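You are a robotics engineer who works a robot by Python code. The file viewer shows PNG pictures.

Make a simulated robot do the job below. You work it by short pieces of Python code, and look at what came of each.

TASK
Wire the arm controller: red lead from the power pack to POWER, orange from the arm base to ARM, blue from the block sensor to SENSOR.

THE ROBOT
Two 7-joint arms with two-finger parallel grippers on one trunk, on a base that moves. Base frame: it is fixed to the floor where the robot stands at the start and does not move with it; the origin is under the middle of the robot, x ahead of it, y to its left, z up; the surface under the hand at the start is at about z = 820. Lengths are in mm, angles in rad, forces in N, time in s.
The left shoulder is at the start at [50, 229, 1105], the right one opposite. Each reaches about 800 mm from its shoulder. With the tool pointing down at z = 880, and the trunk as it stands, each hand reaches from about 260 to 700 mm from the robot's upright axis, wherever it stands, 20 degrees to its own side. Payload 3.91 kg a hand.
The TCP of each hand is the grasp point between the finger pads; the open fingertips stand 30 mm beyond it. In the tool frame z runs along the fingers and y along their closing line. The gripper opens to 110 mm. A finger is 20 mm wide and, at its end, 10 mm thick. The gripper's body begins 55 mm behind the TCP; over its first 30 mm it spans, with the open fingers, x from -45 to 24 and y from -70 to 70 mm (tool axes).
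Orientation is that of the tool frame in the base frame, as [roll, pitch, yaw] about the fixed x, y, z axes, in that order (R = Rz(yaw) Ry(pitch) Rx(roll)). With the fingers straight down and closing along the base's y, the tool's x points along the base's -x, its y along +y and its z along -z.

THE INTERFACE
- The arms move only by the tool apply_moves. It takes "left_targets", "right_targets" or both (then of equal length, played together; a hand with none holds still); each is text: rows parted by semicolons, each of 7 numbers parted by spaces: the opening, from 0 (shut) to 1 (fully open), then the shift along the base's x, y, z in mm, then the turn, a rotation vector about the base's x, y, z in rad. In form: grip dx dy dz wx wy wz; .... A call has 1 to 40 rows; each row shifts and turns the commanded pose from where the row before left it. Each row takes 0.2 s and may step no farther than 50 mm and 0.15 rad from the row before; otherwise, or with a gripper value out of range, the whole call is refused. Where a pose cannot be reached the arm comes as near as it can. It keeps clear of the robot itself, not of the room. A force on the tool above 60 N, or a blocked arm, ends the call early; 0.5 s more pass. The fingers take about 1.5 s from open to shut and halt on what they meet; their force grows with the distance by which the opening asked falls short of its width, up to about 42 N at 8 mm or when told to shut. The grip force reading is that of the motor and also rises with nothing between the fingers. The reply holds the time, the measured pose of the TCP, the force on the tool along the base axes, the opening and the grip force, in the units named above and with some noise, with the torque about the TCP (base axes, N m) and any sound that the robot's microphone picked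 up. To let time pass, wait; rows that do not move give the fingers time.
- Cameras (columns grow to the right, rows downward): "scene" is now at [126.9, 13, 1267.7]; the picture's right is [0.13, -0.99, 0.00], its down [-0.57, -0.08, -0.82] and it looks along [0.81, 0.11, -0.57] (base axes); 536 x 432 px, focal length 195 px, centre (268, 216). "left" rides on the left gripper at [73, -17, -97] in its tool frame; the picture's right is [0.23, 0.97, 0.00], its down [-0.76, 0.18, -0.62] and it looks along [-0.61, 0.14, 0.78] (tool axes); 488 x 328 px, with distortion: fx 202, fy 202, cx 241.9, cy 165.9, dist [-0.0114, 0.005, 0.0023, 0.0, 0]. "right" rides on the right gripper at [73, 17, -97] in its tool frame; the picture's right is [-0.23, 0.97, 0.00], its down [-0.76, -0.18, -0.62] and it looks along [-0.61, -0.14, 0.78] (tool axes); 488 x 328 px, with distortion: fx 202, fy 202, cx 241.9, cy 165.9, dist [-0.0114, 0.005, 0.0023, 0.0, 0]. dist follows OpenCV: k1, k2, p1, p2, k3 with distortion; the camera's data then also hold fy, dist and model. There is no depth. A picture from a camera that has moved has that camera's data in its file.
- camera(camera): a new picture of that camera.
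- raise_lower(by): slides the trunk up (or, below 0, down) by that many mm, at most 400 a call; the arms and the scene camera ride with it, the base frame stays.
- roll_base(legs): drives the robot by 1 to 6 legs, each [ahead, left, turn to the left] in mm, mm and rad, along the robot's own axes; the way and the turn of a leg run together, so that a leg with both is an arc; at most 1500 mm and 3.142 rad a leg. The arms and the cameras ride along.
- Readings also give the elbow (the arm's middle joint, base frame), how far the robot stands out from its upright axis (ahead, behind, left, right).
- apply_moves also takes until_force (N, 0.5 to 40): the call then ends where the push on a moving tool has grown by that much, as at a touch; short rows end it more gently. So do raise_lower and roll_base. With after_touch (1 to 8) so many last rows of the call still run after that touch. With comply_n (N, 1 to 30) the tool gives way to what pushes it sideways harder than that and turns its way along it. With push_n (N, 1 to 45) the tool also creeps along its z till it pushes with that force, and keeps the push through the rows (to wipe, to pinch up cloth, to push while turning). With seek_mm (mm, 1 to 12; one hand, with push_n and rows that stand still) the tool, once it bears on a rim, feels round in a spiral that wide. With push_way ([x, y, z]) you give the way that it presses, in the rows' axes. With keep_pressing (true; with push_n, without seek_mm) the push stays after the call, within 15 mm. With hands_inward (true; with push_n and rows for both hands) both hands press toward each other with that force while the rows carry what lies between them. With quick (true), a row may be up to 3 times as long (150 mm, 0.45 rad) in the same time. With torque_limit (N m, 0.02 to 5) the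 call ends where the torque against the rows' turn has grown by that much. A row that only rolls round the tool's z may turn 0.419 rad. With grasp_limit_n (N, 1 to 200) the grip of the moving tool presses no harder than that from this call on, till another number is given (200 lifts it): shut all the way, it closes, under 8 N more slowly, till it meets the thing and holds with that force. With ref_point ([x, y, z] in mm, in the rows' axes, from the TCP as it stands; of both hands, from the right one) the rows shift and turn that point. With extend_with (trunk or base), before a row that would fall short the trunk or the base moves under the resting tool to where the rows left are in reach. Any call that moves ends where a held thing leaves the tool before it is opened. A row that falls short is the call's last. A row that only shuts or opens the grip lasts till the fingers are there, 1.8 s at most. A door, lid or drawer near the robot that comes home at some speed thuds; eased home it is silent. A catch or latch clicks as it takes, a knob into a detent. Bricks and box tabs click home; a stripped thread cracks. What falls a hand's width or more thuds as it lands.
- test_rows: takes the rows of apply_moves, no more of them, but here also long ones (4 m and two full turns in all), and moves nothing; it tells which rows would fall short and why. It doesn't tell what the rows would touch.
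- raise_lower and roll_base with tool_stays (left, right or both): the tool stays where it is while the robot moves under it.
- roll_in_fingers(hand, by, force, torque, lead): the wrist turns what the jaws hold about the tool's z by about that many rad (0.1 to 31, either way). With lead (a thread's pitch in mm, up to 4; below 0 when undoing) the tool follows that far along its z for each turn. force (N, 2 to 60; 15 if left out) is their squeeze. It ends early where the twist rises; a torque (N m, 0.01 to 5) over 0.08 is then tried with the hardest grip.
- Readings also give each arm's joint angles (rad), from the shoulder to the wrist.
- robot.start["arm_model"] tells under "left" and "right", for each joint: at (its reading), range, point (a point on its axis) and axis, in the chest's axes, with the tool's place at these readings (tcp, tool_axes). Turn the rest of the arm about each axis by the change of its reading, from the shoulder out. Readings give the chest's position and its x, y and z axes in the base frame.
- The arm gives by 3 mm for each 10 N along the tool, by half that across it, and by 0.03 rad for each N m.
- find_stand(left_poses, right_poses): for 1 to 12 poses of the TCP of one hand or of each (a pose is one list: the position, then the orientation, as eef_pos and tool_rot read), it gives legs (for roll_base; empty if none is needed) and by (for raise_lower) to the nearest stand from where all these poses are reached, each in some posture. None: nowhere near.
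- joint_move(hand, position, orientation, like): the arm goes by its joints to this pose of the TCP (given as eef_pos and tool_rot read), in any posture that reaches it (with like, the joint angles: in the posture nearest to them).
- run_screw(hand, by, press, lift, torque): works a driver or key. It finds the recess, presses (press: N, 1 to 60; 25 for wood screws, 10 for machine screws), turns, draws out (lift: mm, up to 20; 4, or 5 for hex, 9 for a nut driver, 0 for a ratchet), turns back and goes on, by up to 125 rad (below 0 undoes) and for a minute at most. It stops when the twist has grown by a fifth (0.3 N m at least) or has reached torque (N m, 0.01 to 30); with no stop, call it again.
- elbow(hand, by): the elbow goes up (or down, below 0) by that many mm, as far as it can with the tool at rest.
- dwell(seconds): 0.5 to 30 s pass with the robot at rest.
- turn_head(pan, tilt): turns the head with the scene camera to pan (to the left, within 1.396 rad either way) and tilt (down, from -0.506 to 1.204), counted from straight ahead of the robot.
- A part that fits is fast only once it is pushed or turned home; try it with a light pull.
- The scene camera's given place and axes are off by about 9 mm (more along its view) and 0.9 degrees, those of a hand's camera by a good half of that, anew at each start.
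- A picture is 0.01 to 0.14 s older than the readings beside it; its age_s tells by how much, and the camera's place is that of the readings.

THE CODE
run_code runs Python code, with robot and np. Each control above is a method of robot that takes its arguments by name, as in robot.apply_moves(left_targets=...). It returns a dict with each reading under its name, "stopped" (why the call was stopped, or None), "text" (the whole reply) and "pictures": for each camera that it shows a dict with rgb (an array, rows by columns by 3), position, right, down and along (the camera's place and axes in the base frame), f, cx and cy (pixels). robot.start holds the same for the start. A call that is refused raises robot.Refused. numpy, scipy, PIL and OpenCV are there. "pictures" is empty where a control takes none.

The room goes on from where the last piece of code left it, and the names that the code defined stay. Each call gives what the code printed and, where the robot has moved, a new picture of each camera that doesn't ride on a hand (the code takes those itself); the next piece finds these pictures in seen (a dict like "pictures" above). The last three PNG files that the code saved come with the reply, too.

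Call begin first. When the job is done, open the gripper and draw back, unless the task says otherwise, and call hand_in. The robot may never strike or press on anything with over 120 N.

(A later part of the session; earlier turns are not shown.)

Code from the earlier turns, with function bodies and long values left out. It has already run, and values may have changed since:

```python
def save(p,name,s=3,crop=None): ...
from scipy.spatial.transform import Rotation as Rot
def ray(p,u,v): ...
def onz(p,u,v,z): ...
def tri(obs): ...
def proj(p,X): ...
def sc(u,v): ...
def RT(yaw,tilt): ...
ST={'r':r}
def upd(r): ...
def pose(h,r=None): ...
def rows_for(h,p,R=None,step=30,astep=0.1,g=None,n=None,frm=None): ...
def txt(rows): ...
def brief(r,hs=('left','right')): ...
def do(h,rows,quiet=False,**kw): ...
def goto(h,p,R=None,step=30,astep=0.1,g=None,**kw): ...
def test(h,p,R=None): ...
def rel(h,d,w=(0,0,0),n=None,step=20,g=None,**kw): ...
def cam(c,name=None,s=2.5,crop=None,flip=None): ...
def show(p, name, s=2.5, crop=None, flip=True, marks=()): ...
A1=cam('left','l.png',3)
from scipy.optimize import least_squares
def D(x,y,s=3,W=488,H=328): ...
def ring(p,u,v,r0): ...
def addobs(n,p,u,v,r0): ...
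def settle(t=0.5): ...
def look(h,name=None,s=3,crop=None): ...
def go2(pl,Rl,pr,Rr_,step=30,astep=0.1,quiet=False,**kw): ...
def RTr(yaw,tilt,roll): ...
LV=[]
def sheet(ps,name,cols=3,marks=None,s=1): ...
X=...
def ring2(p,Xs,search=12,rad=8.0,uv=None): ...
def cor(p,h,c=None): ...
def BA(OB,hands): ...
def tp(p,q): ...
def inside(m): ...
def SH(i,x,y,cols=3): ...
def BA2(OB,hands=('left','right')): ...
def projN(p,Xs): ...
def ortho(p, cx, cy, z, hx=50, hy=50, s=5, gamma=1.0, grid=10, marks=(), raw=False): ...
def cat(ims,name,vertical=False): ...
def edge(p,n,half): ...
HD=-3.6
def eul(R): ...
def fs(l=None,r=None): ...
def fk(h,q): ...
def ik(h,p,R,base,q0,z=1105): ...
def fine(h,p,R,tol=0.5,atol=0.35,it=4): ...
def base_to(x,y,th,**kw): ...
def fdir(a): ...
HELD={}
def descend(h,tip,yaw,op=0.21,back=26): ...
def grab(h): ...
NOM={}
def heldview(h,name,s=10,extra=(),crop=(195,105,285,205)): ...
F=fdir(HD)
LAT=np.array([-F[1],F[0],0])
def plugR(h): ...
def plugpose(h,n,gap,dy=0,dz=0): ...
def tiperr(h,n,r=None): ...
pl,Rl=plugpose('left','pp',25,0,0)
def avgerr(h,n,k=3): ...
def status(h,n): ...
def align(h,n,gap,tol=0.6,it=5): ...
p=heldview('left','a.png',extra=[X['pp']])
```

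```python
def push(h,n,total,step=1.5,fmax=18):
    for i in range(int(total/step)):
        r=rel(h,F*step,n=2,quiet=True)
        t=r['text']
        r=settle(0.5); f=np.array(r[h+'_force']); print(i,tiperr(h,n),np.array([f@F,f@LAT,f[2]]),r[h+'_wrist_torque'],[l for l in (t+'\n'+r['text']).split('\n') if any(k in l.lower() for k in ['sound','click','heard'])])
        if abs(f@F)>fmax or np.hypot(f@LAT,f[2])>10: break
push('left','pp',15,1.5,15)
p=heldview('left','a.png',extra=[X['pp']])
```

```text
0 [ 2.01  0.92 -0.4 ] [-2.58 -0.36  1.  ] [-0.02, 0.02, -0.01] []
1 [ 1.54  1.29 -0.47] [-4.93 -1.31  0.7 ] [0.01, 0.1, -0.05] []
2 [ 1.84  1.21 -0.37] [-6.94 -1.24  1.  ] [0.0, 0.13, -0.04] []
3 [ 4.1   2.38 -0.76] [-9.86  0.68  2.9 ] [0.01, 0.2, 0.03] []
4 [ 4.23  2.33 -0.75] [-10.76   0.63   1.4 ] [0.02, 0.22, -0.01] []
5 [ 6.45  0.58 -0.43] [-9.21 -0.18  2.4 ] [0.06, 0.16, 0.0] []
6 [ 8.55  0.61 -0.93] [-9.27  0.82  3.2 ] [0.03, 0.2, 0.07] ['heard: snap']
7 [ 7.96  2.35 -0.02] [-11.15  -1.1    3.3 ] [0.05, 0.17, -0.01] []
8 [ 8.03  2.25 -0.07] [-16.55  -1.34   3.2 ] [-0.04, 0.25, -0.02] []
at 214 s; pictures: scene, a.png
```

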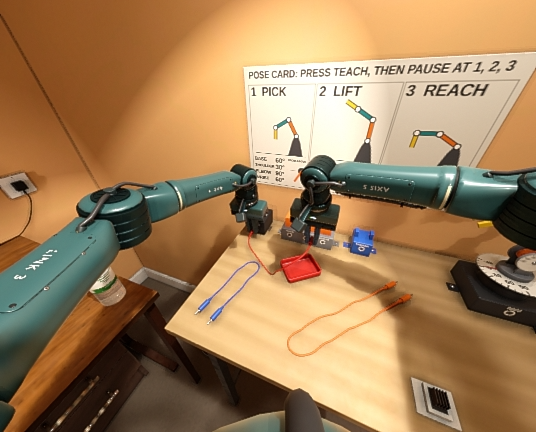

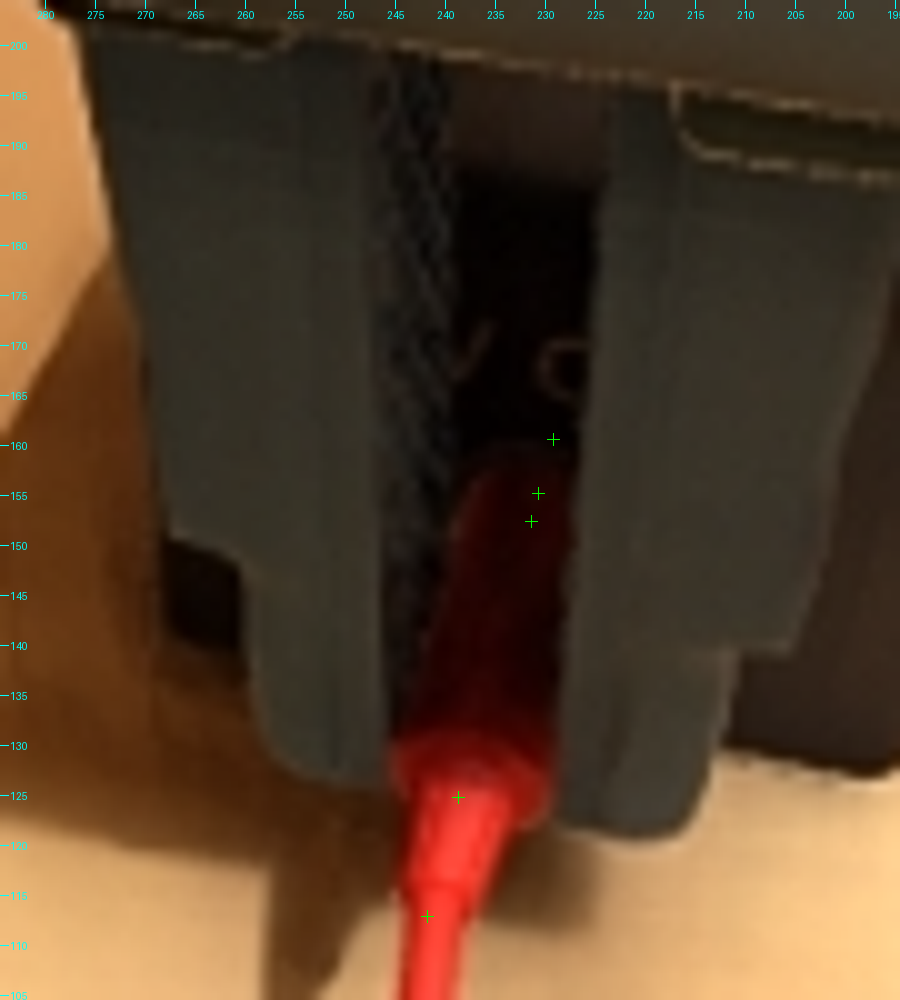

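```python
def relax(h,n,target=0.0,it=12):
    for i in range(it):
        r=settle(0.5); f=np.array(r[h+'_force']); fa=f@F
        print(' ',tiperr(h,n),np.array([fa,f@LAT,f[2]]))
        if fa>target-1.0: break
        d=-F*np.clip((target-fa)*0.16,0.5,2.0)+0.12*((f@LAT)*LAT+np.array([0,0,f[2]]))
        rel(h,d,n=2,quiet=True)
relax('left','pp',2.5)
```

```text
[ 8.03  2.25 -0.07] [-15.93  -1.6    4.3 ]
  [8.09 2.21 0.01] [-10.31  -0.15   1.2 ]
  [8.02 2.34 0.06] [-5.68  1.05  1.5 ]
  [ 7.99  2.32 -0.07] [-2.38 -0.35 -1.6 ]
  [ 8.05  2.32 -0.01] [-2.73  0.33 -0.3 ]
  [8.03 2.24 0.  ] [2.86 0.68 0.3 ]
at 220 s; pictures: scene
```

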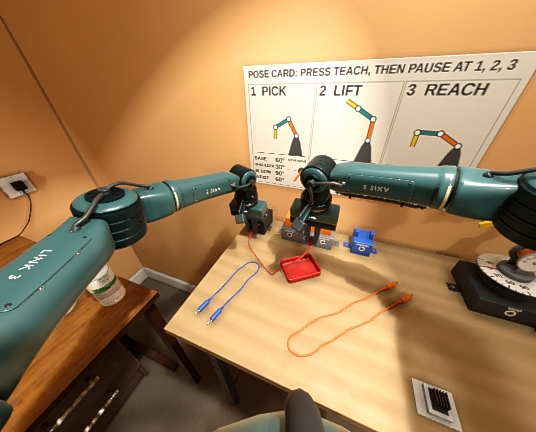

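```python
def release(h,op=0.27):
    rel(h,F*1.2,n=2,quiet=True)
    rel(h,[0,0,0],n=4,g=op); settle()
    rel(h,-F*4+[0,0,40],step=8,until_force=5)
release('left')
rel('left',-F*25+[0,0,5],g=0.6)
p=look('left','a.png',6,(160,70,320,200))
```

```text
left [808.4 422.7 873.8] yaw -3.4 tilt 9.6 roll -0.1 F [-0.5, 0.4, 1.2] w 29.7 gf 0.0 elb [492.7, 523.8, 1099.8]
left [803.5 423.1 914.1] yaw -3.4 tilt 9.6 roll -0.1 F [0.6, -0.8, 0.2] w 29.7 gf 0.0 elb [494.5, 530.4, 1119.7]
left [779.  424.4 920. ] yaw -3.4 tilt 9.7 roll -0.1 F [-0.4, -0.8, -0.4] w 65.4 gf 0.1 elb [477.2, 556.5, 1125.8]
at 225 s; pictures: scene, a.png
```

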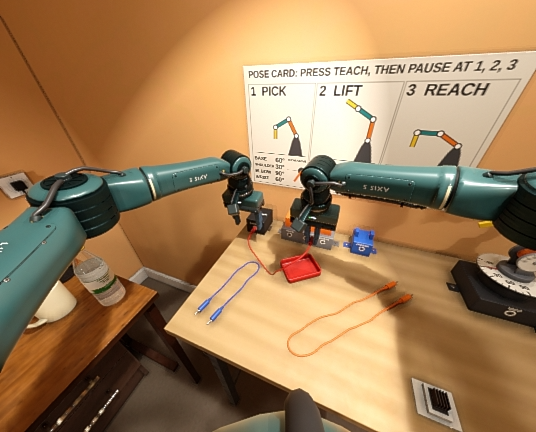

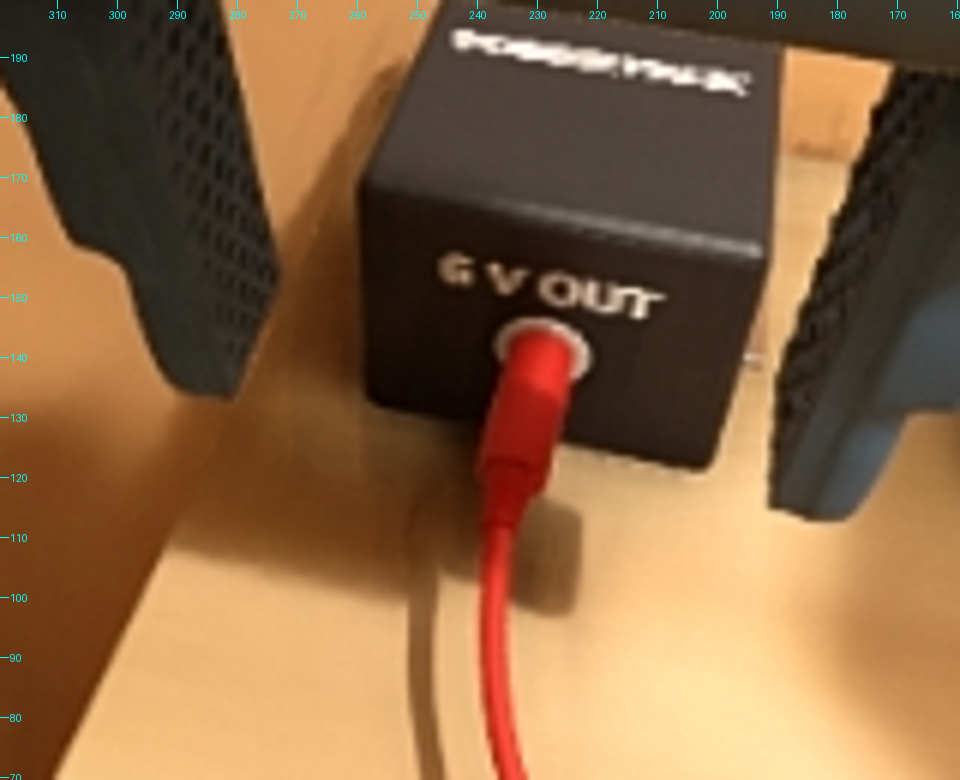

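```python
goto('left',[740,450,990],RT(5,10),step=20)
goto('left',[620,500,1000],RT(10,10),step=20)
pr,R=plugpose('right','POWER',22,0,40)
goto('right',pr,R,step=10)
p=look('right','r.png')
cat([ortho(cor(LV[3],'left'),730,230,838,80,90,4,grid=20),ortho(cor(A1|dict(),'left'),730,230,838,80,90,4,grid=20)],'o.png')
print(ST['r']['right_joint angles'])
```

```text
left [739.9 450.  989.9] yaw 4.9 tilt 10.2 roll -0.1 F [-0.1, -0.6, 0.2] w 65.4 gf 0.1 elb [446.4, 596.9, 1160.0]
left [620.3 498.2 998. ] yaw 10.0 tilt 10.0 roll -0.0 F [-0.3, 0.3, 0.0] w 65.4 gf 0.0 elb [348.8, 672.2, 1163.5]
right [776.  297.7 914. ] yaw -3.6 tilt 10.5 roll 0.1 F [-0.2, 0.2, 0.6] w 10.5 gf 42.0 elb [600.1, 36.8, 1121.8]
[1.649, 0.0, -1.737, 0.955, -1.58, 1.417, -1.913]
at 231 s; pictures: scene, r.png, o.png
```

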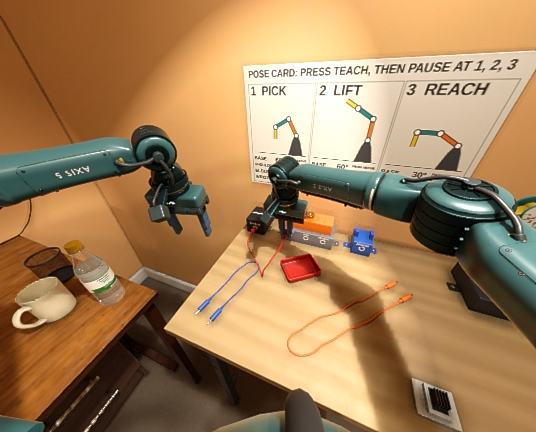

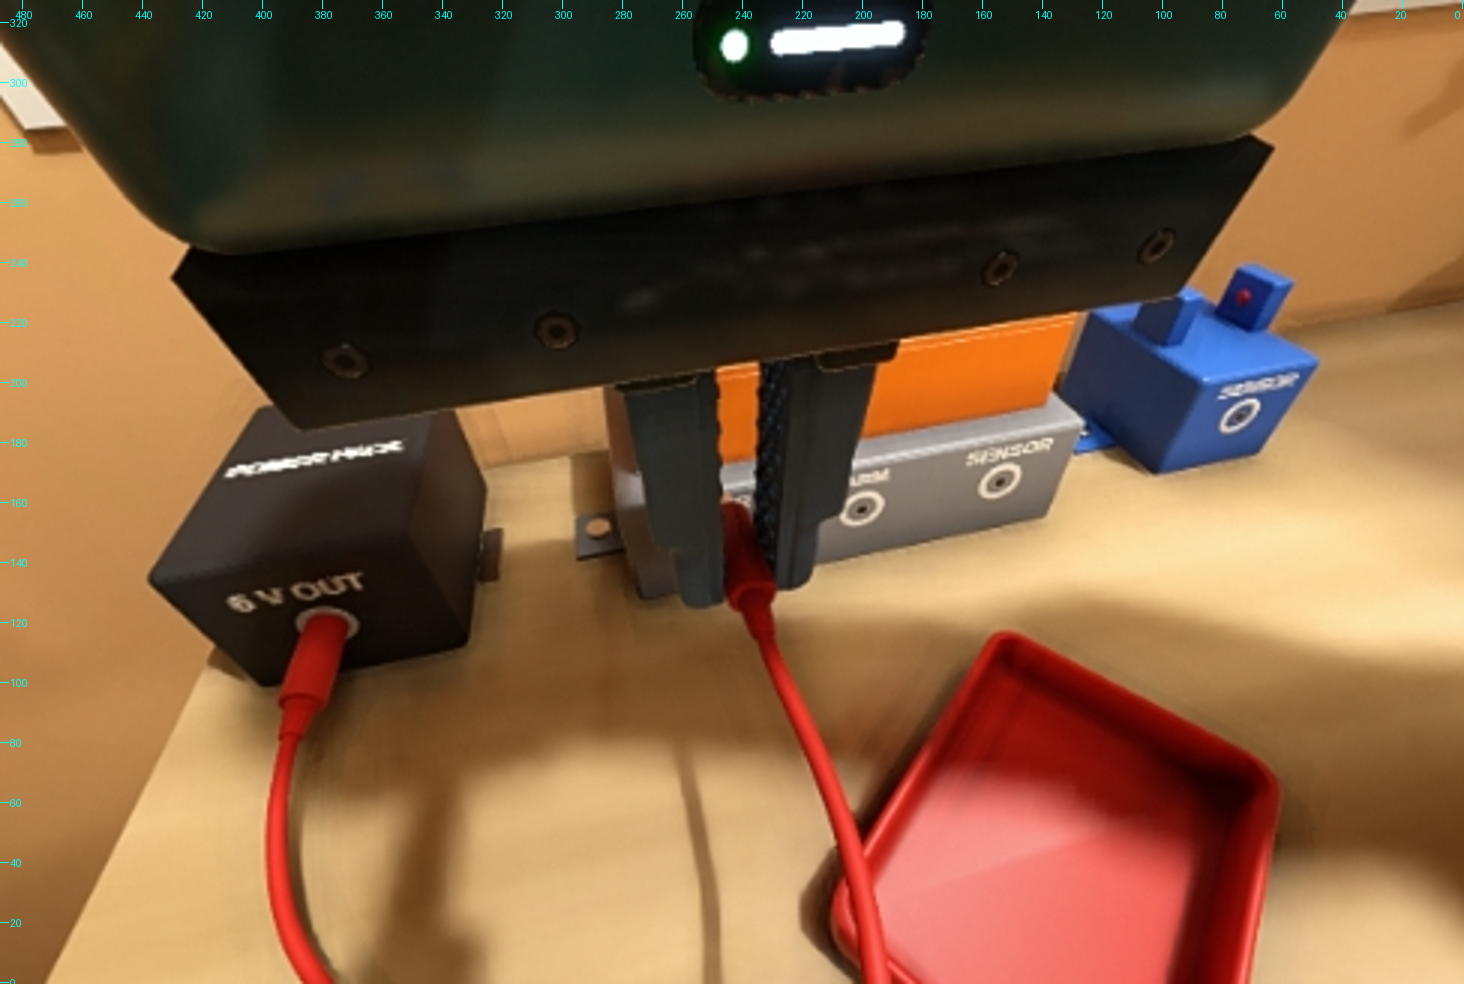

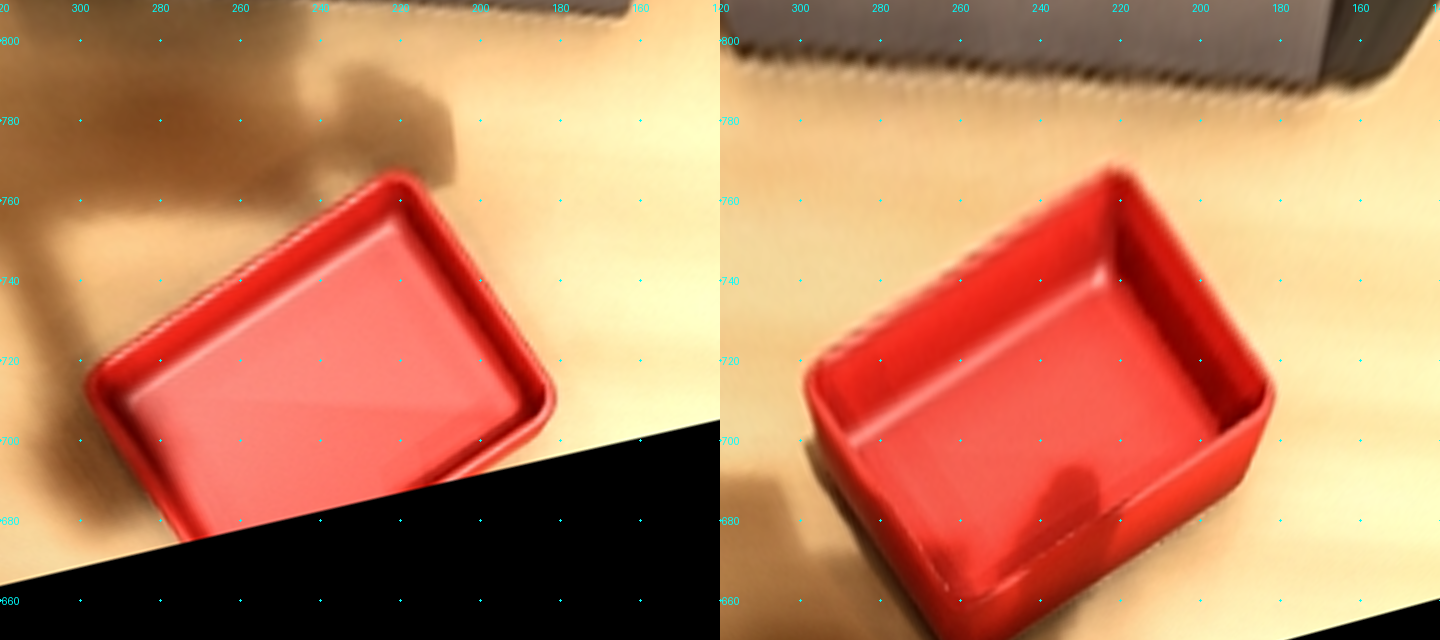

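```python
pr,R=plugpose('right','POWER',14,0,0)
goto('right',pr,R,step=8,until_force=5)
align('right','POWER',12)
p=heldview('right','a.png',extra=[X['POWER']])
for n in ['ARM','SENSOR','sens']:
    q=cor(p,'right'); print(n,proj(q,X[n]),ring2(q,X[n],search=4,rad=8.2))
```

```text
right [784.7 299.3 871.9] yaw -3.7 tilt 9.7 roll -0.1 F [-0.4, -0.5, 1.0] w 10.5 gf 41.5 elb [597.3, 43.8, 1101.5]
tip (along,lat,up) [-11.91   0.43  -1.17] force [-0.17 -0.41  0.  ] tq [0.02, 0.0, 0.0] w 10.5
ARM [187.95 184.02] (np.float64(191.180477512332), np.float64(181.94335479230887), np.float64(0.8482682933000011), np.float64(8.598461515900613))
SENSOR [133.5  193.65] (np.float64(137.0133557760467), np.float64(191.58836909705903), np.float64(0.7693133790509213), np.float64(8.677854110133339))
sens [ 42.46 216.01] (np.float64(46.29774172420488), np.float64(214.03012452096178), np.float64(0.7037880946349485), np.float64(8.956782576110225))
at 240 s; pictures: scene, a.png
```

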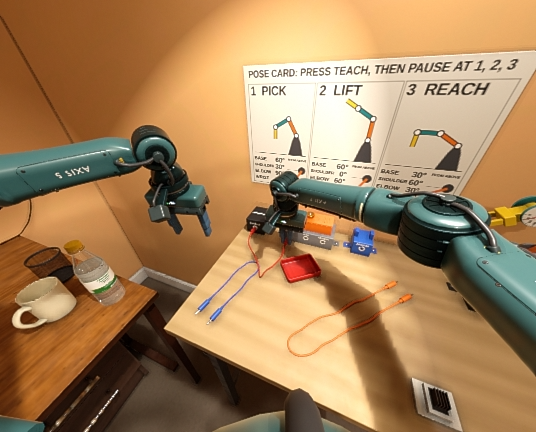

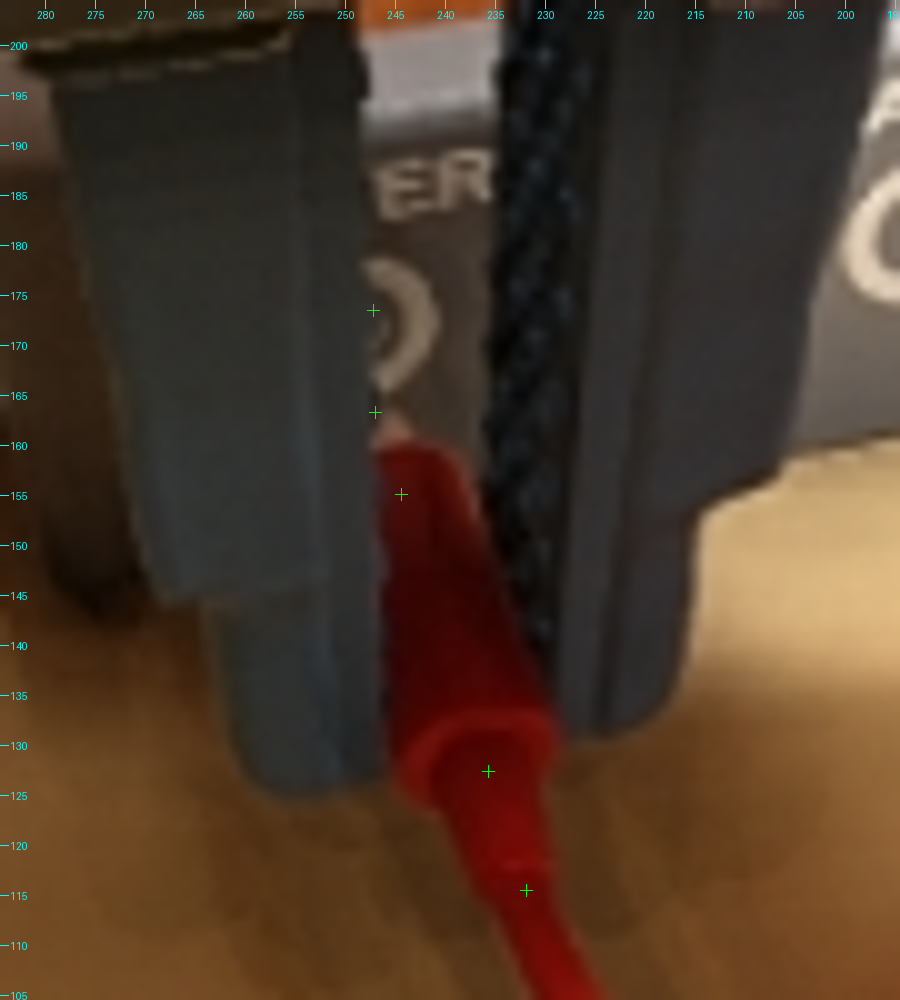

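```python
def toolpose_from_pic(p,h):
    q=cor(p,h); N=NOM[h]
    Mw=np.stack([q['right'],q['down'],q['along']],1); Mn=np.stack([N['right'],N['down'],N['along']],1)
    R=Mw@Mn.T; return q['position']-R@N['position'],R
def vis_err(h,n,names,p=None,search=6):
    p=p or look(h); q=cor(p,h); ob=[]
    for m in names:
        o=ring2(q,X[m],search=search,rad=8.3)
        if o and o[2]>0.6: ob.append((m,o[0],o[1]))
    o=least_squares(lambda d:np.concatenate([(proj(q,X[m]+d)-[u,v])/0.3 for m,u,v in ob]+[d/[3,3,0.8]]),np.zeros(3))
    a,R=toolpose_from_pic(p,h); d=a+R@HELD[h]['tip']-(X[n]+o.x); e=np.array([d@F,d@LAT,d[2]])
    print('rings',[m for m,_,_ in ob],'shift',o.x,'res',o.fun[:-3]*0.3,'=> tip err',e,'by readings',tiperr(h,n))
    return e,o.x,p
for i in range(2): e,dl,p=vis_err('right','POWER',['ARM','SENSOR','sens'])
```

```text
rings ['ARM', 'SENSOR', 'sens'] shift [ 0.4   2.91 -1.9 ] res [ 0.14  0.05  0.03  0.06 -0.22  0.08] => tip err [-11.85  -0.56   0.67] by readings [-11.91   0.53  -1.17]
rings ['ARM', 'SENSOR', 'sens'] shift [ 0.4   2.91 -1.89] res [ 0.14  0.06  0.03  0.06 -0.22  0.08] => tip err [-11.85  -0.55   0.67] by readings [-11.91   0.53  -1.17]
at 241 s; pictures: scene
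```

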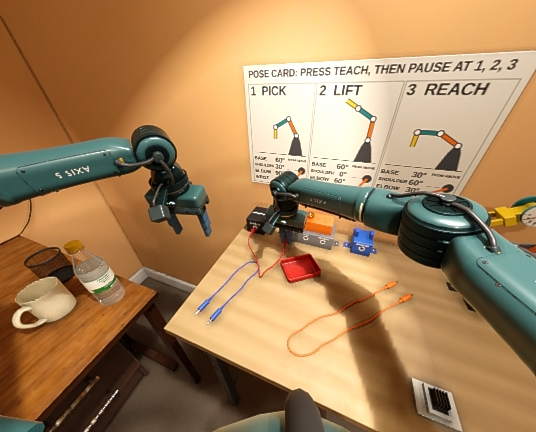

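```python
rel('right',F*8+LAT*0.5+[0,0,-0.4],n=4,until_force=4)
e,dl,p=vis_err('right','POWER',['ARM','SENSOR','sens'])
rel('right',F*12,n=12,until_force=4)
e,dl,p=vis_err('right','POWER',['ARM','SENSOR','sens'])
status('right','POWER')
p=heldview('right','a.png')
```

```text
right [794.  297.1 873.5] yaw -3.5 tilt 9.8 roll -0.0 F [1.1, -0.5, -0.8] w 10.5 gf 42.8 elb [593.6, 49.8, 1098.1]
rings ['ARM', 'SENSOR', 'sens'] shift [ 0.    1.48 -1.03] res [ 0.1   0.11  0.01  0.05 -0.14 -0.07] => tip err [-4.23 -1.12  0.4 ] by readings [-4.77  0.08  0.03]
right [800.9 297.8 873.5] yaw -3.5 tilt 9.8 roll -0.0 F [0.3, 1.2, -0.6] w 10.5 gf 42.4 elb [594.1, 57.8, 1096.9]
STOPPED stopped in row 9 (right hand): the force on the tool changed by as much as was asked; the commanded pose now lies on the row's line, as far along as the tool got
rings ['ARM', 'SENSOR', 'sens'] shift [-0.14  0.72 -1.21] res [ 0.07  0.03  0.06  0.03 -0.15  0.06] => tip err [1.23 0.   1.2 ] by readings [2.16 1.02 0.11]
tip (along,lat,up) [2.16 1.02 0.11] force [-1.14  2.23 -0.2 ] tq [0.06, 0.03, 0.09] w 10.5
at 247 s; pictures: scene, a.png
```

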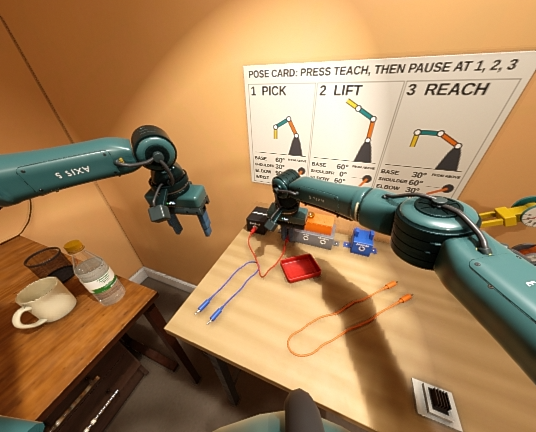

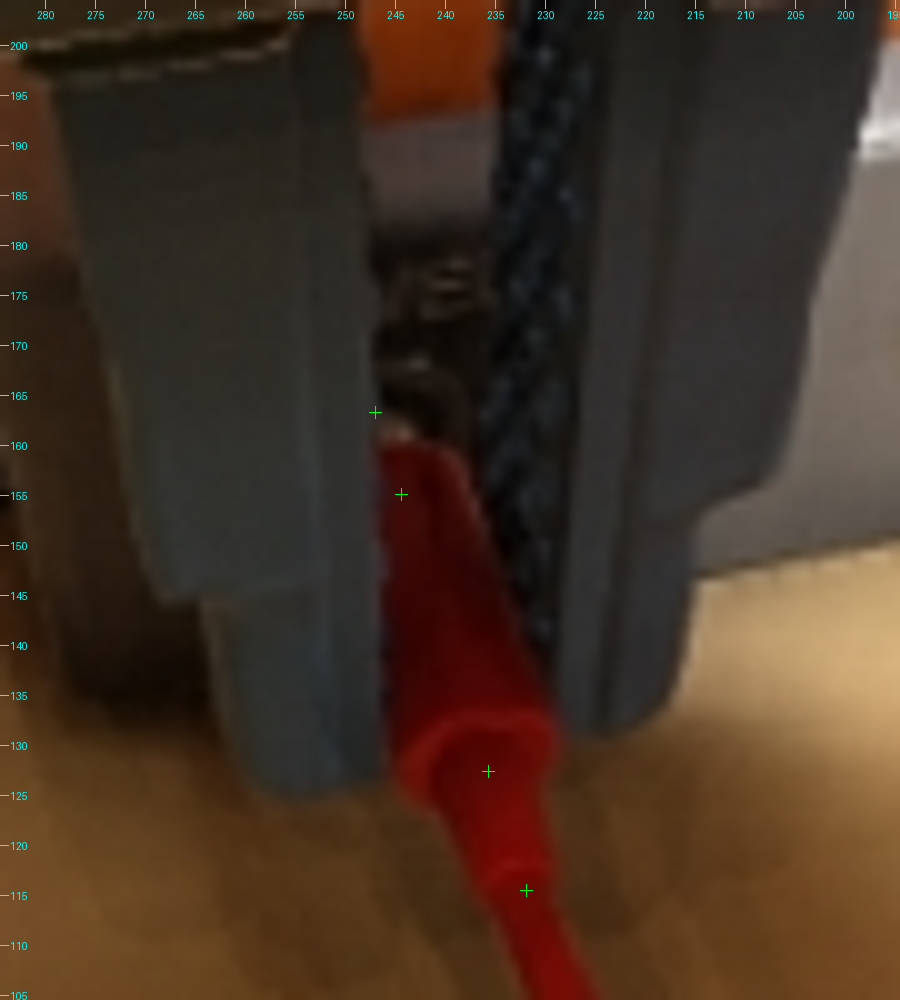

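```python
def push(h,n,total,step=1.5,fmax=16):
    heard=False
    for i in range(int(total/step)):
        f=np.array(ST['r'][h+'_force']); fl=(f@LAT)*LAT+np.array([0,0,f[2]])
        r=rel(h,F*step+(0.1*fl if np.linalg.norm(fl)>2.5 else 0),n=2,quiet=True); t=r['text']
        r=settle(0.5); f=np.array(r[h+'_force']); s=[l for l in (t+'\n'+r['text']).split('\n') if 'heard' in l.lower()]
        print(i,tiperr(h,n),np.array([f@F,f@LAT,f[2]]),r[h+'_wrist_torque'],s)
        if abs(f@F)>fmax or np.hypot(f@LAT,f[2])>10: break
push('right','POWER',21,1.5,16)
e,dl,p=vis_err('right','POWER',['ARM','SENSOR','sens'])
p=heldview('right','a.png')
```

```text
0 [2.26 1.06 0.11] [-2.7   1.43  2.9 ] [0.05, 0.02, 0.02] []
1 [2.55 0.83 1.18] [-5.05  0.58  4.4 ] [0.01, 0.01, 0.02] []
2 [2.31 0.16 1.09] [-5.25  2.27  2.8 ] [0.05, 0.09, 0.07] []
3 [3.58 1.3  0.22] [-8.94 -1.26  0.9 ] [-0.02, 0.18, -0.03] []
4 [ 5.09  0.43 -0.83] [-11.16  -2.51   0.8 ] [-0.03, 0.28, -0.07] []
5 [7.72 1.17 0.55] [-9.14 -2.88  1.7 ] [-0.04, 0.24, -0.04] []
6 [ 9.25  0.76 -0.45] [-9.19 -1.98  1.9 ] [-0.04, 0.22, -0.01] ['heard: snap']
7 [ 8.87  0.89 -0.23] [-10.6   -0.27  -1.  ] [-0.03, 0.27, -0.01] []
8 [ 8.97  0.83 -0.23] [-11.94  -1.25  -1.  ] [-0.03, 0.27, -0.03] []
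9 [ 8.89  0.88 -0.32] [-14.85  -1.23   1.  ] [-0.01, 0.28, -0.07] []
10 [ 8.88  0.85 -0.34] [-22.69  -4.13   1.7 ] [-0.07, 0.44, -0.06] []
rings ['ARM', 'SENSOR', 'sens'] shift [-0.09  1.42 -0.93] res [ 0.06  0.1   0.06  0.02 -0.14 -0.05] => tip err [8.29 0.22 1.16] by readings [ 8.97  0.96 -0.34]
at 260 s; pictures: scene, a.png
```

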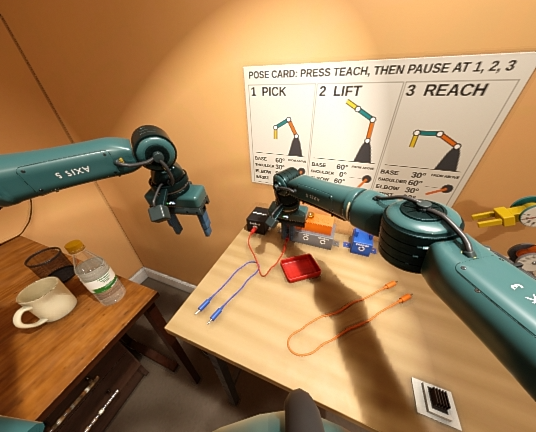

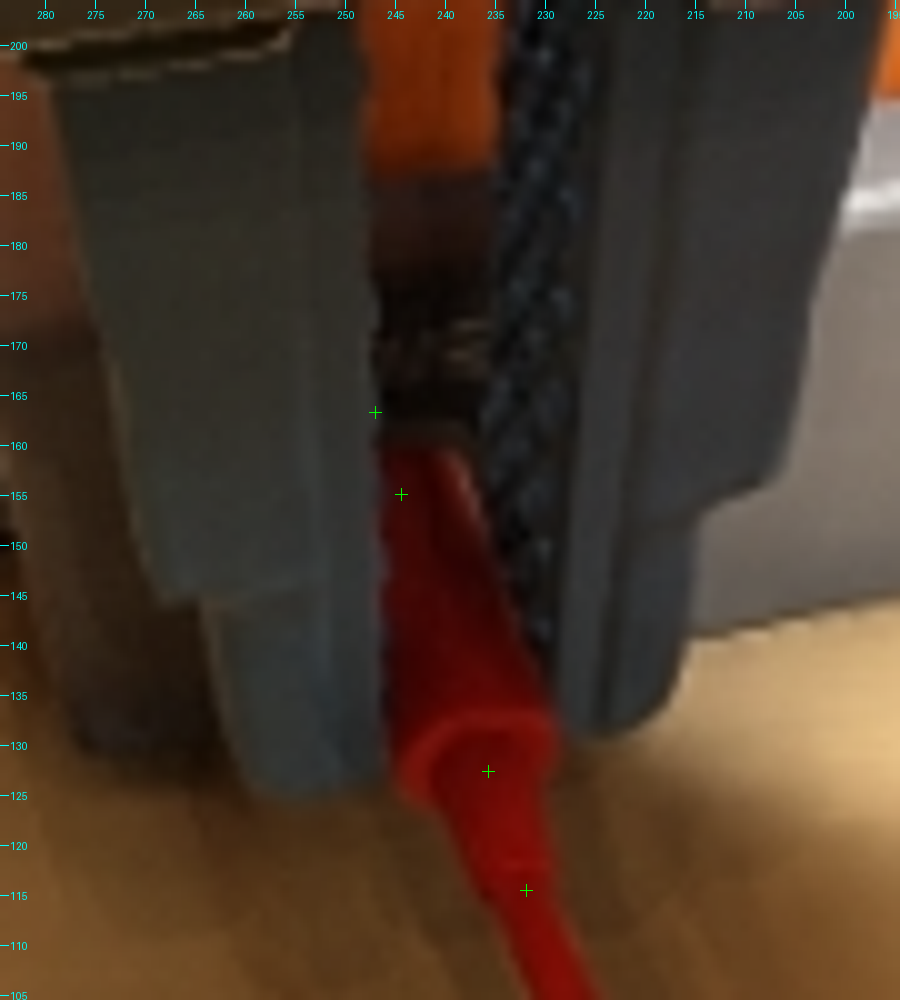

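```python
relax('right','POWER',2.5)
release('right')
rel('right',-F*35+[0,0,15],g=0.8)
p=look('right','r.png')
```

```text
[ 8.97  0.96 -0.34] [-22.64  -4.93   0.9 ]
  [ 8.91  0.9  -0.3 ] [-16.48  -2.44   0.6 ]
  [ 8.97  0.85 -0.23] [-10.91  -0.19  -1.4 ]
  [ 8.98  0.81 -0.22] [-7.46  2.24 -0.9 ]
  [ 8.89  0.77 -0.21] [-2.21  3.27 -0.8 ]
  [ 8.89  0.77 -0.21] [-2.08  2.87 -1.9 ]
  [ 8.91  0.86 -0.28] [-0.16  0.89 -2.5 ]
  [ 8.98  0.85 -0.18] [ 1.37  2.09 -1.2 ]
  [ 9.04  0.85 -0.13] [ 1.48  2.   -0.7 ]
  [ 9.04  0.91 -0.12] [ 1.42  1.29 -1.3 ]
  [ 8.96  0.88 -0.2 ] [ 2.26 -0.86  2.2 ]
right [807.6 297.1 873.1] yaw -3.6 tilt 9.9 roll -0.1 F [-0.3, -0.5, -0.1] w 29.7 gf 0.2 elb [593.6, 63.1, 1095.7]
right [803.5 297.7 912.7] yaw -3.6 tilt 9.9 roll -0.1 F [-0.6, -0.5, 1.2] w 29.7 gf 0.0 elb [596.1, 57.0, 1117.4]
right [767.5 298.6 927.5] yaw -3.6 tilt 10.1 roll -0.2 F [-0.4, 0.5, 0.6] w 88.2 gf 0.1 elb [600.3, 34.0, 1132.7]
at 277 s; pictures: scene, r.png
```

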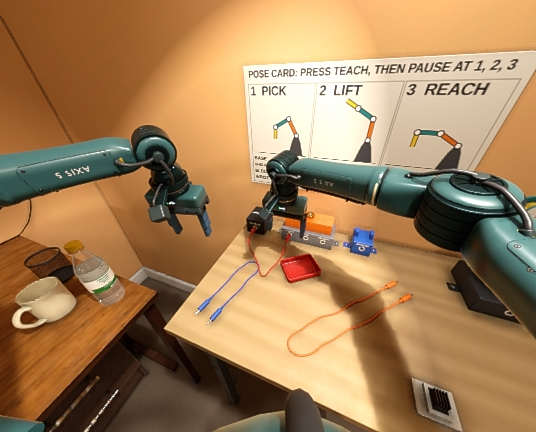

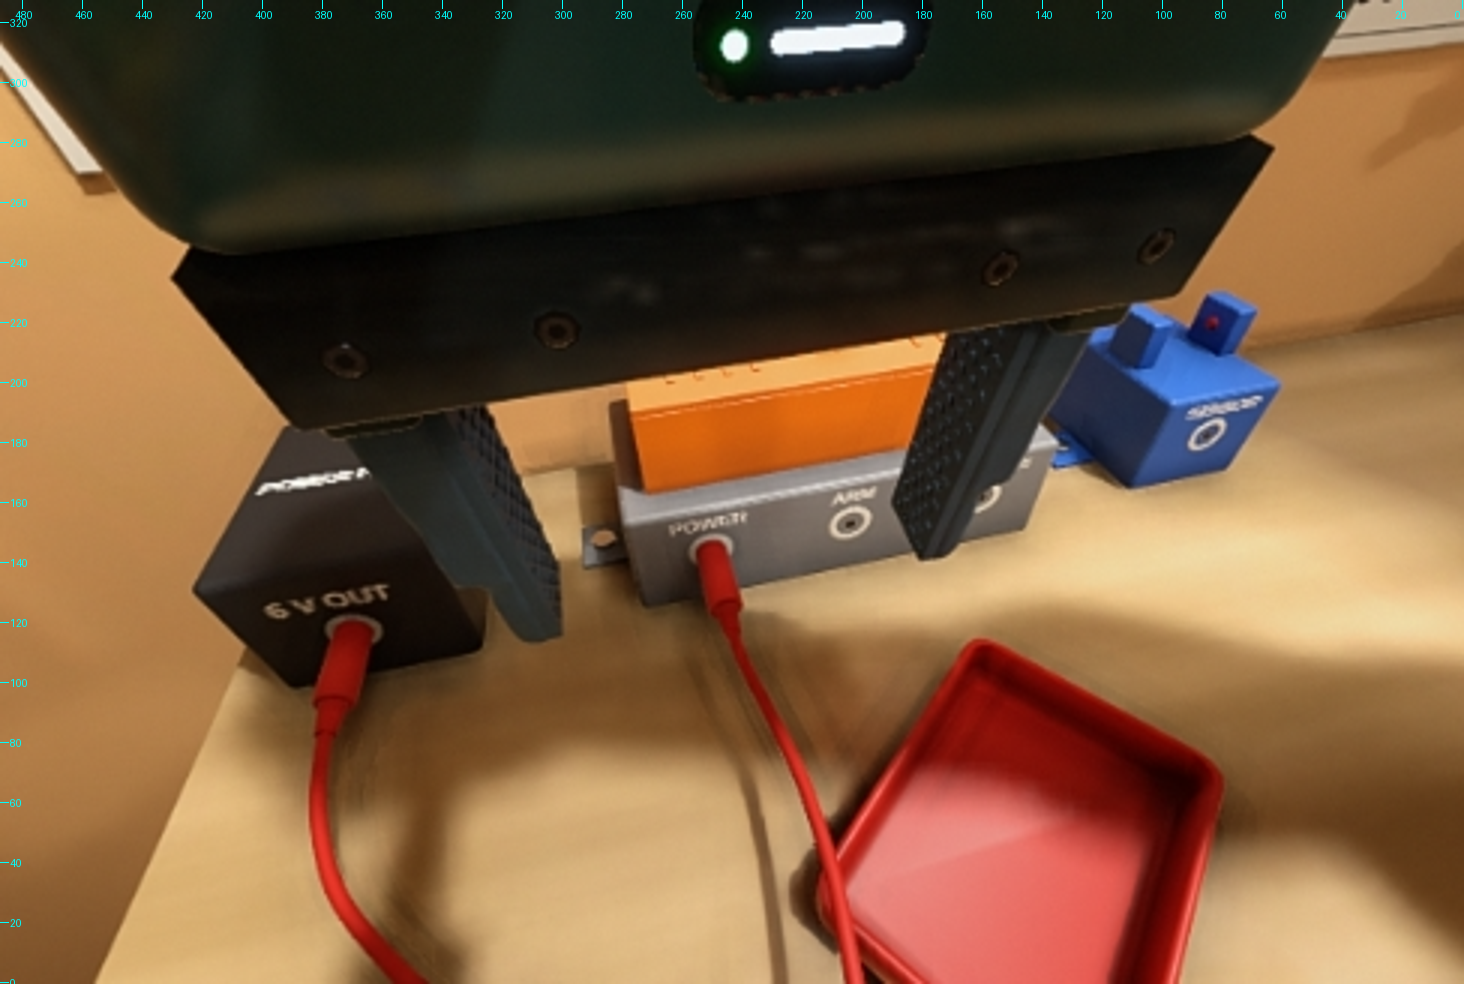

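```python
goto('right',[720,260,990],RT(0,10),step=20)
go2([520,480,1000],RT(15,10),[580,150,1000],RT(0,10))
base_to(205,168,0)
base_to(180,0,0)
goto('right',[690,-20,930],RT(-40,10))
goto('right',[715,-25,895],RT(-40,10),step=15)
p=look('right','r.png')
cat([ortho(cor(p,'right'),725,-30,825.7,50,50,8,gamma=.8)],'o.png')
```

```text
right [719.6 261.3 991.2] yaw 0.2 tilt 9.9 roll 0.0 F [-0.7, 0.2, 0.1] w 88.2 gf 0.1 elb [602.0, -30.8, 1167.5]
left [520.8 481.5 999.8] yaw 14.8 tilt 10.1 roll -0.0 F [0.2, -0.2, -0.6] w 65.4 gf 0.0 elb [293.9, 696.5, 1153.9]
right [ 579.7  151.4 1000.7] yaw 0.2 tilt 10.0 roll 0.1 F [0.4, 0.3, -0.2] w 88.2 gf 0.1 elb [580.9, -148.9, 1189.1]
base [205.2, 168.7, 0.004] [406.0, 295.0, 562.0, 443.0]
left [575.2 413.8 998.8] yaw 3.4 tilt 10.2 roll 0.0 F [0.5, 0.1, 0.0] w 65.4 gf 0.0 elb [396.1, 671.4, 1153.5]
right [ 568.9   78.8 1000.1] yaw -11.6 tilt 9.9 roll -0.1 F [0.7, -0.9, 0.2] w 88.2 gf 0.0 elb [512.9, -214.5, 1187.5]
base [184.6, 1.3, 0.006] [406.0, 295.0, 562.0, 442.0]
left [551.9 246.3 999.4] yaw 3.4 tilt 10.2 roll 0.0 F [0.0, 0.9, 0.3] w 65.4 gf 0.1 elb [369.4, 502.4, 1154.5]
right [544.3 -89.3 999. ] yaw -11.7 tilt 9.9 roll -0.1 F [-1.2, 0.4, 0.3] w 88.2 gf 0.0 elb [487.5, -383.7, 1190.9]
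right [689.5 -17.7 927.9] yaw -40.1 tilt 10.1 roll -0.0 F [0.1, 0.4, 0.6] w 88.2 gf 0.1 elb [536.6, -265.8, 1142.1]
right [715.3 -25.9 896.9] yaw -39.8 tilt 10.0 roll -0.0 F [0.2, -0.1, 0.0] w 88.2 gf 0.0 elb [537.5, -263.3, 1122.1]
at 287 s; pictures: scene, r.png, o.png
```

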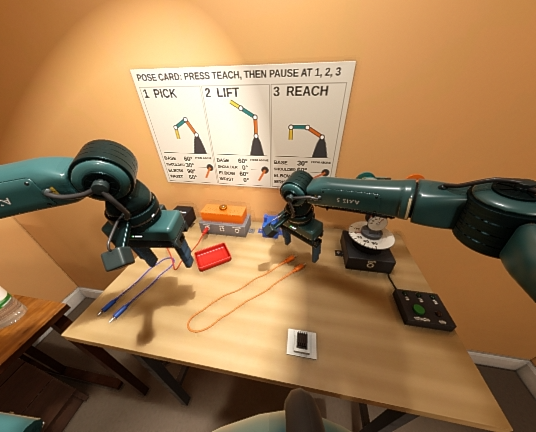

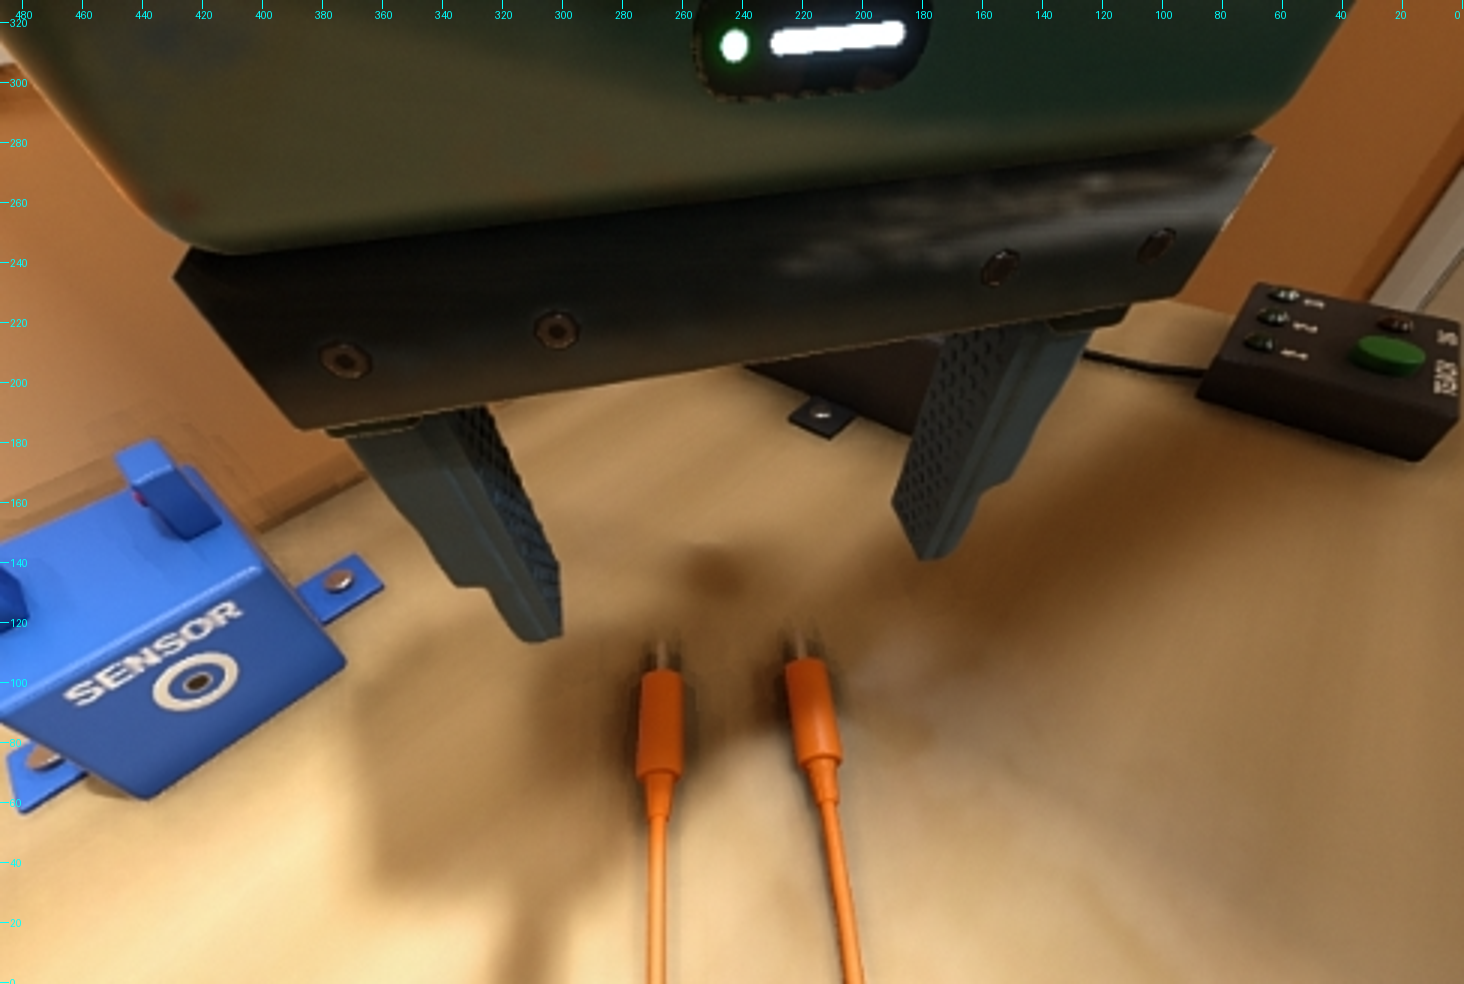

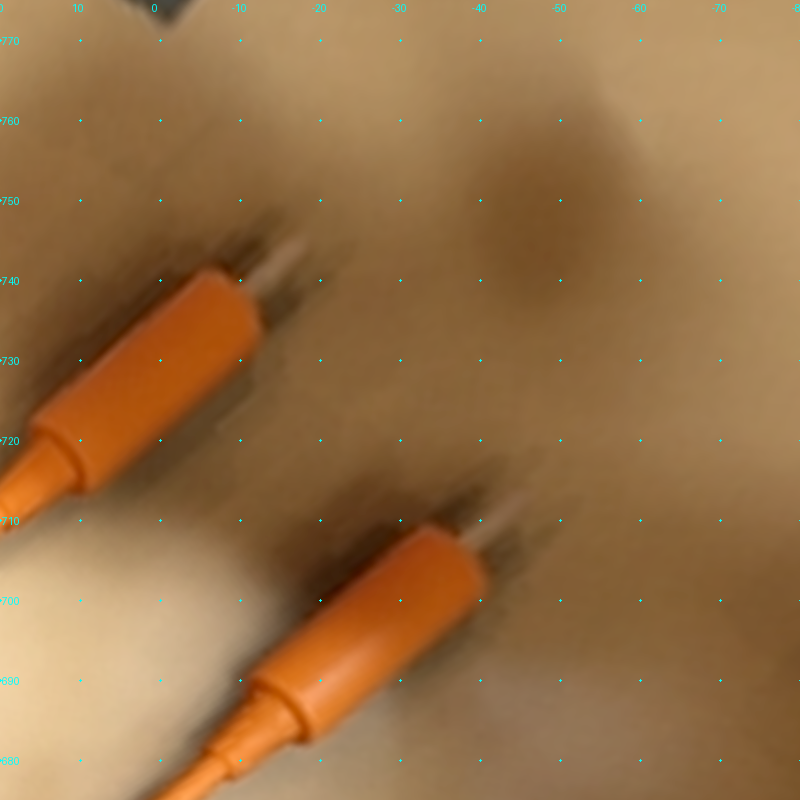

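```python
descend('right',(711.6,-44.3),-49,op=0.22)
p=look('right','r.png',8,(190,80,290,180))
```

```text
right [690.4 -22.8 873.3] yaw -49.2 tilt 10.2 roll 0.0 F [0.6, 0.1, -0.3] w 24.5 gf 0.1 elb [538.9, -265.1, 1115.8]
right [690.8 -21.8 869.8] yaw -48.7 tilt 10.1 roll -0.1 F [-0.5, 0.2, -1.0] w 24.5 gf 0.1 elb [543.3, -264.2, 1113.3]
right [693.1 -20.4 854.3] yaw -49.1 tilt 10.2 roll -0.0 F [-0.4, 0.8, 0.0] w 24.5 gf 0.1 elb [538.1, -259.3, 1106.5]
right [691.  -24.3 853.1] yaw -48.6 tilt 9.9 roll 0.1 F [0.4, 0.5, 0.9] w 24.5 gf 0.0 elb [542.5, -262.1, 1104.2]
right [691.8 -22.4 852.6] yaw -48.5 tilt 9.7 roll 0.2 F [-0.9, -0.4, -0.2] w 24.6 gf 0.0 elb [542.4, -266.0, 1100.3]
STOPPED stopped in row 4 (right hand): the force on the tool changed by as much as was asked; the commanded pose now lies on the row's line, as far along as the tool got
right [691.6 -21.7 851.2] yaw -48.6 tilt 9.8 roll 0.2 F [-0.7, 0.6, 0.5] w 24.5 gf 0.0 elb [542.4, -266.0, 1100.3]
want [691.58 -21.27 851.31]
at 302 s; pictures: scene, r.png
```

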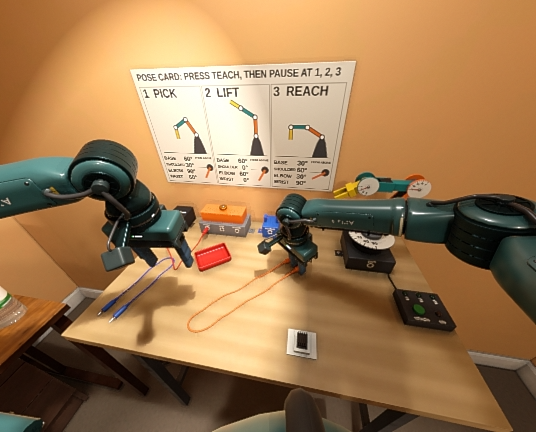

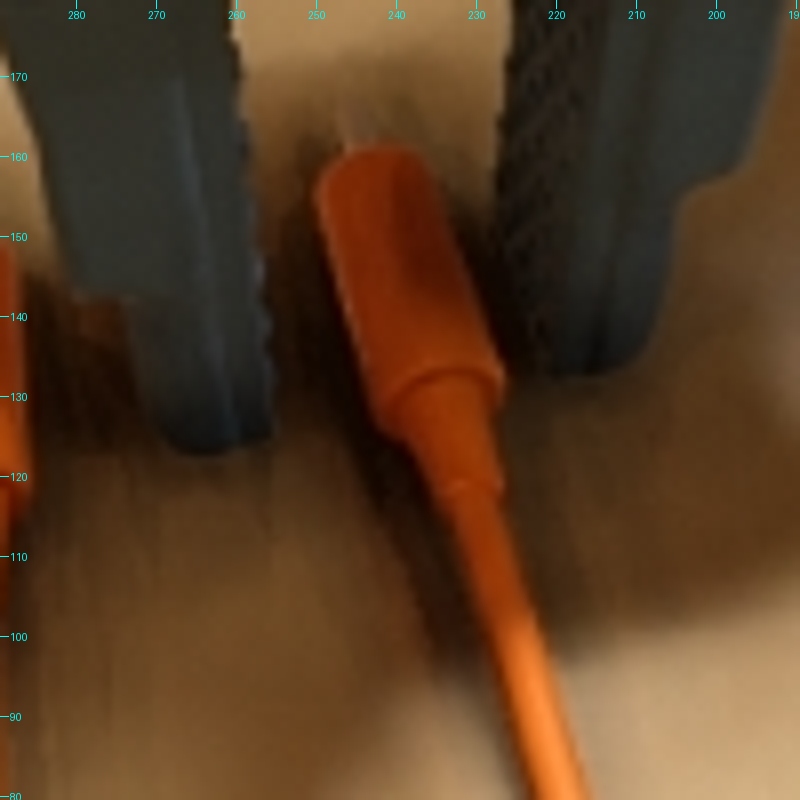

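```python
grab('right')
rel('right',[0,0,30],step=10)
H1=heldview('right','b.png')
goto('right',[620,-110,900],RT(-30,10),step=15)
S2=cam('scene'); show(S2,'s.png',6,(300,150,460,300),flip=False)
```

```text
right [691.5 -21.7 851.3] yaw -48.6 tilt 9.8 roll 0.2 F [-0.5, 0.6, 0.5] w 10.4 gf 42.2 elb [542.4, -266.0, 1100.3]
tip in tool [-25.45   0.    30.37] axis [-0.99  0.    0.17]
right [691.3 -22.5 880.6] yaw -48.6 tilt 9.8 roll 0.2 F [-0.6, 0.5, -0.6] w 10.4 gf 41.7 elb [538.8, -264.2, 1119.4]
right [ 619.1 -108.4  900.2] yaw -30.4 tilt 9.9 roll 0.0 F [0.0, 0.4, -1.0] w 10.4 gf 42.2 elb [502.0, -371.5, 1134.3]
at 308 s; pictures: scene, b.png, s.png
```

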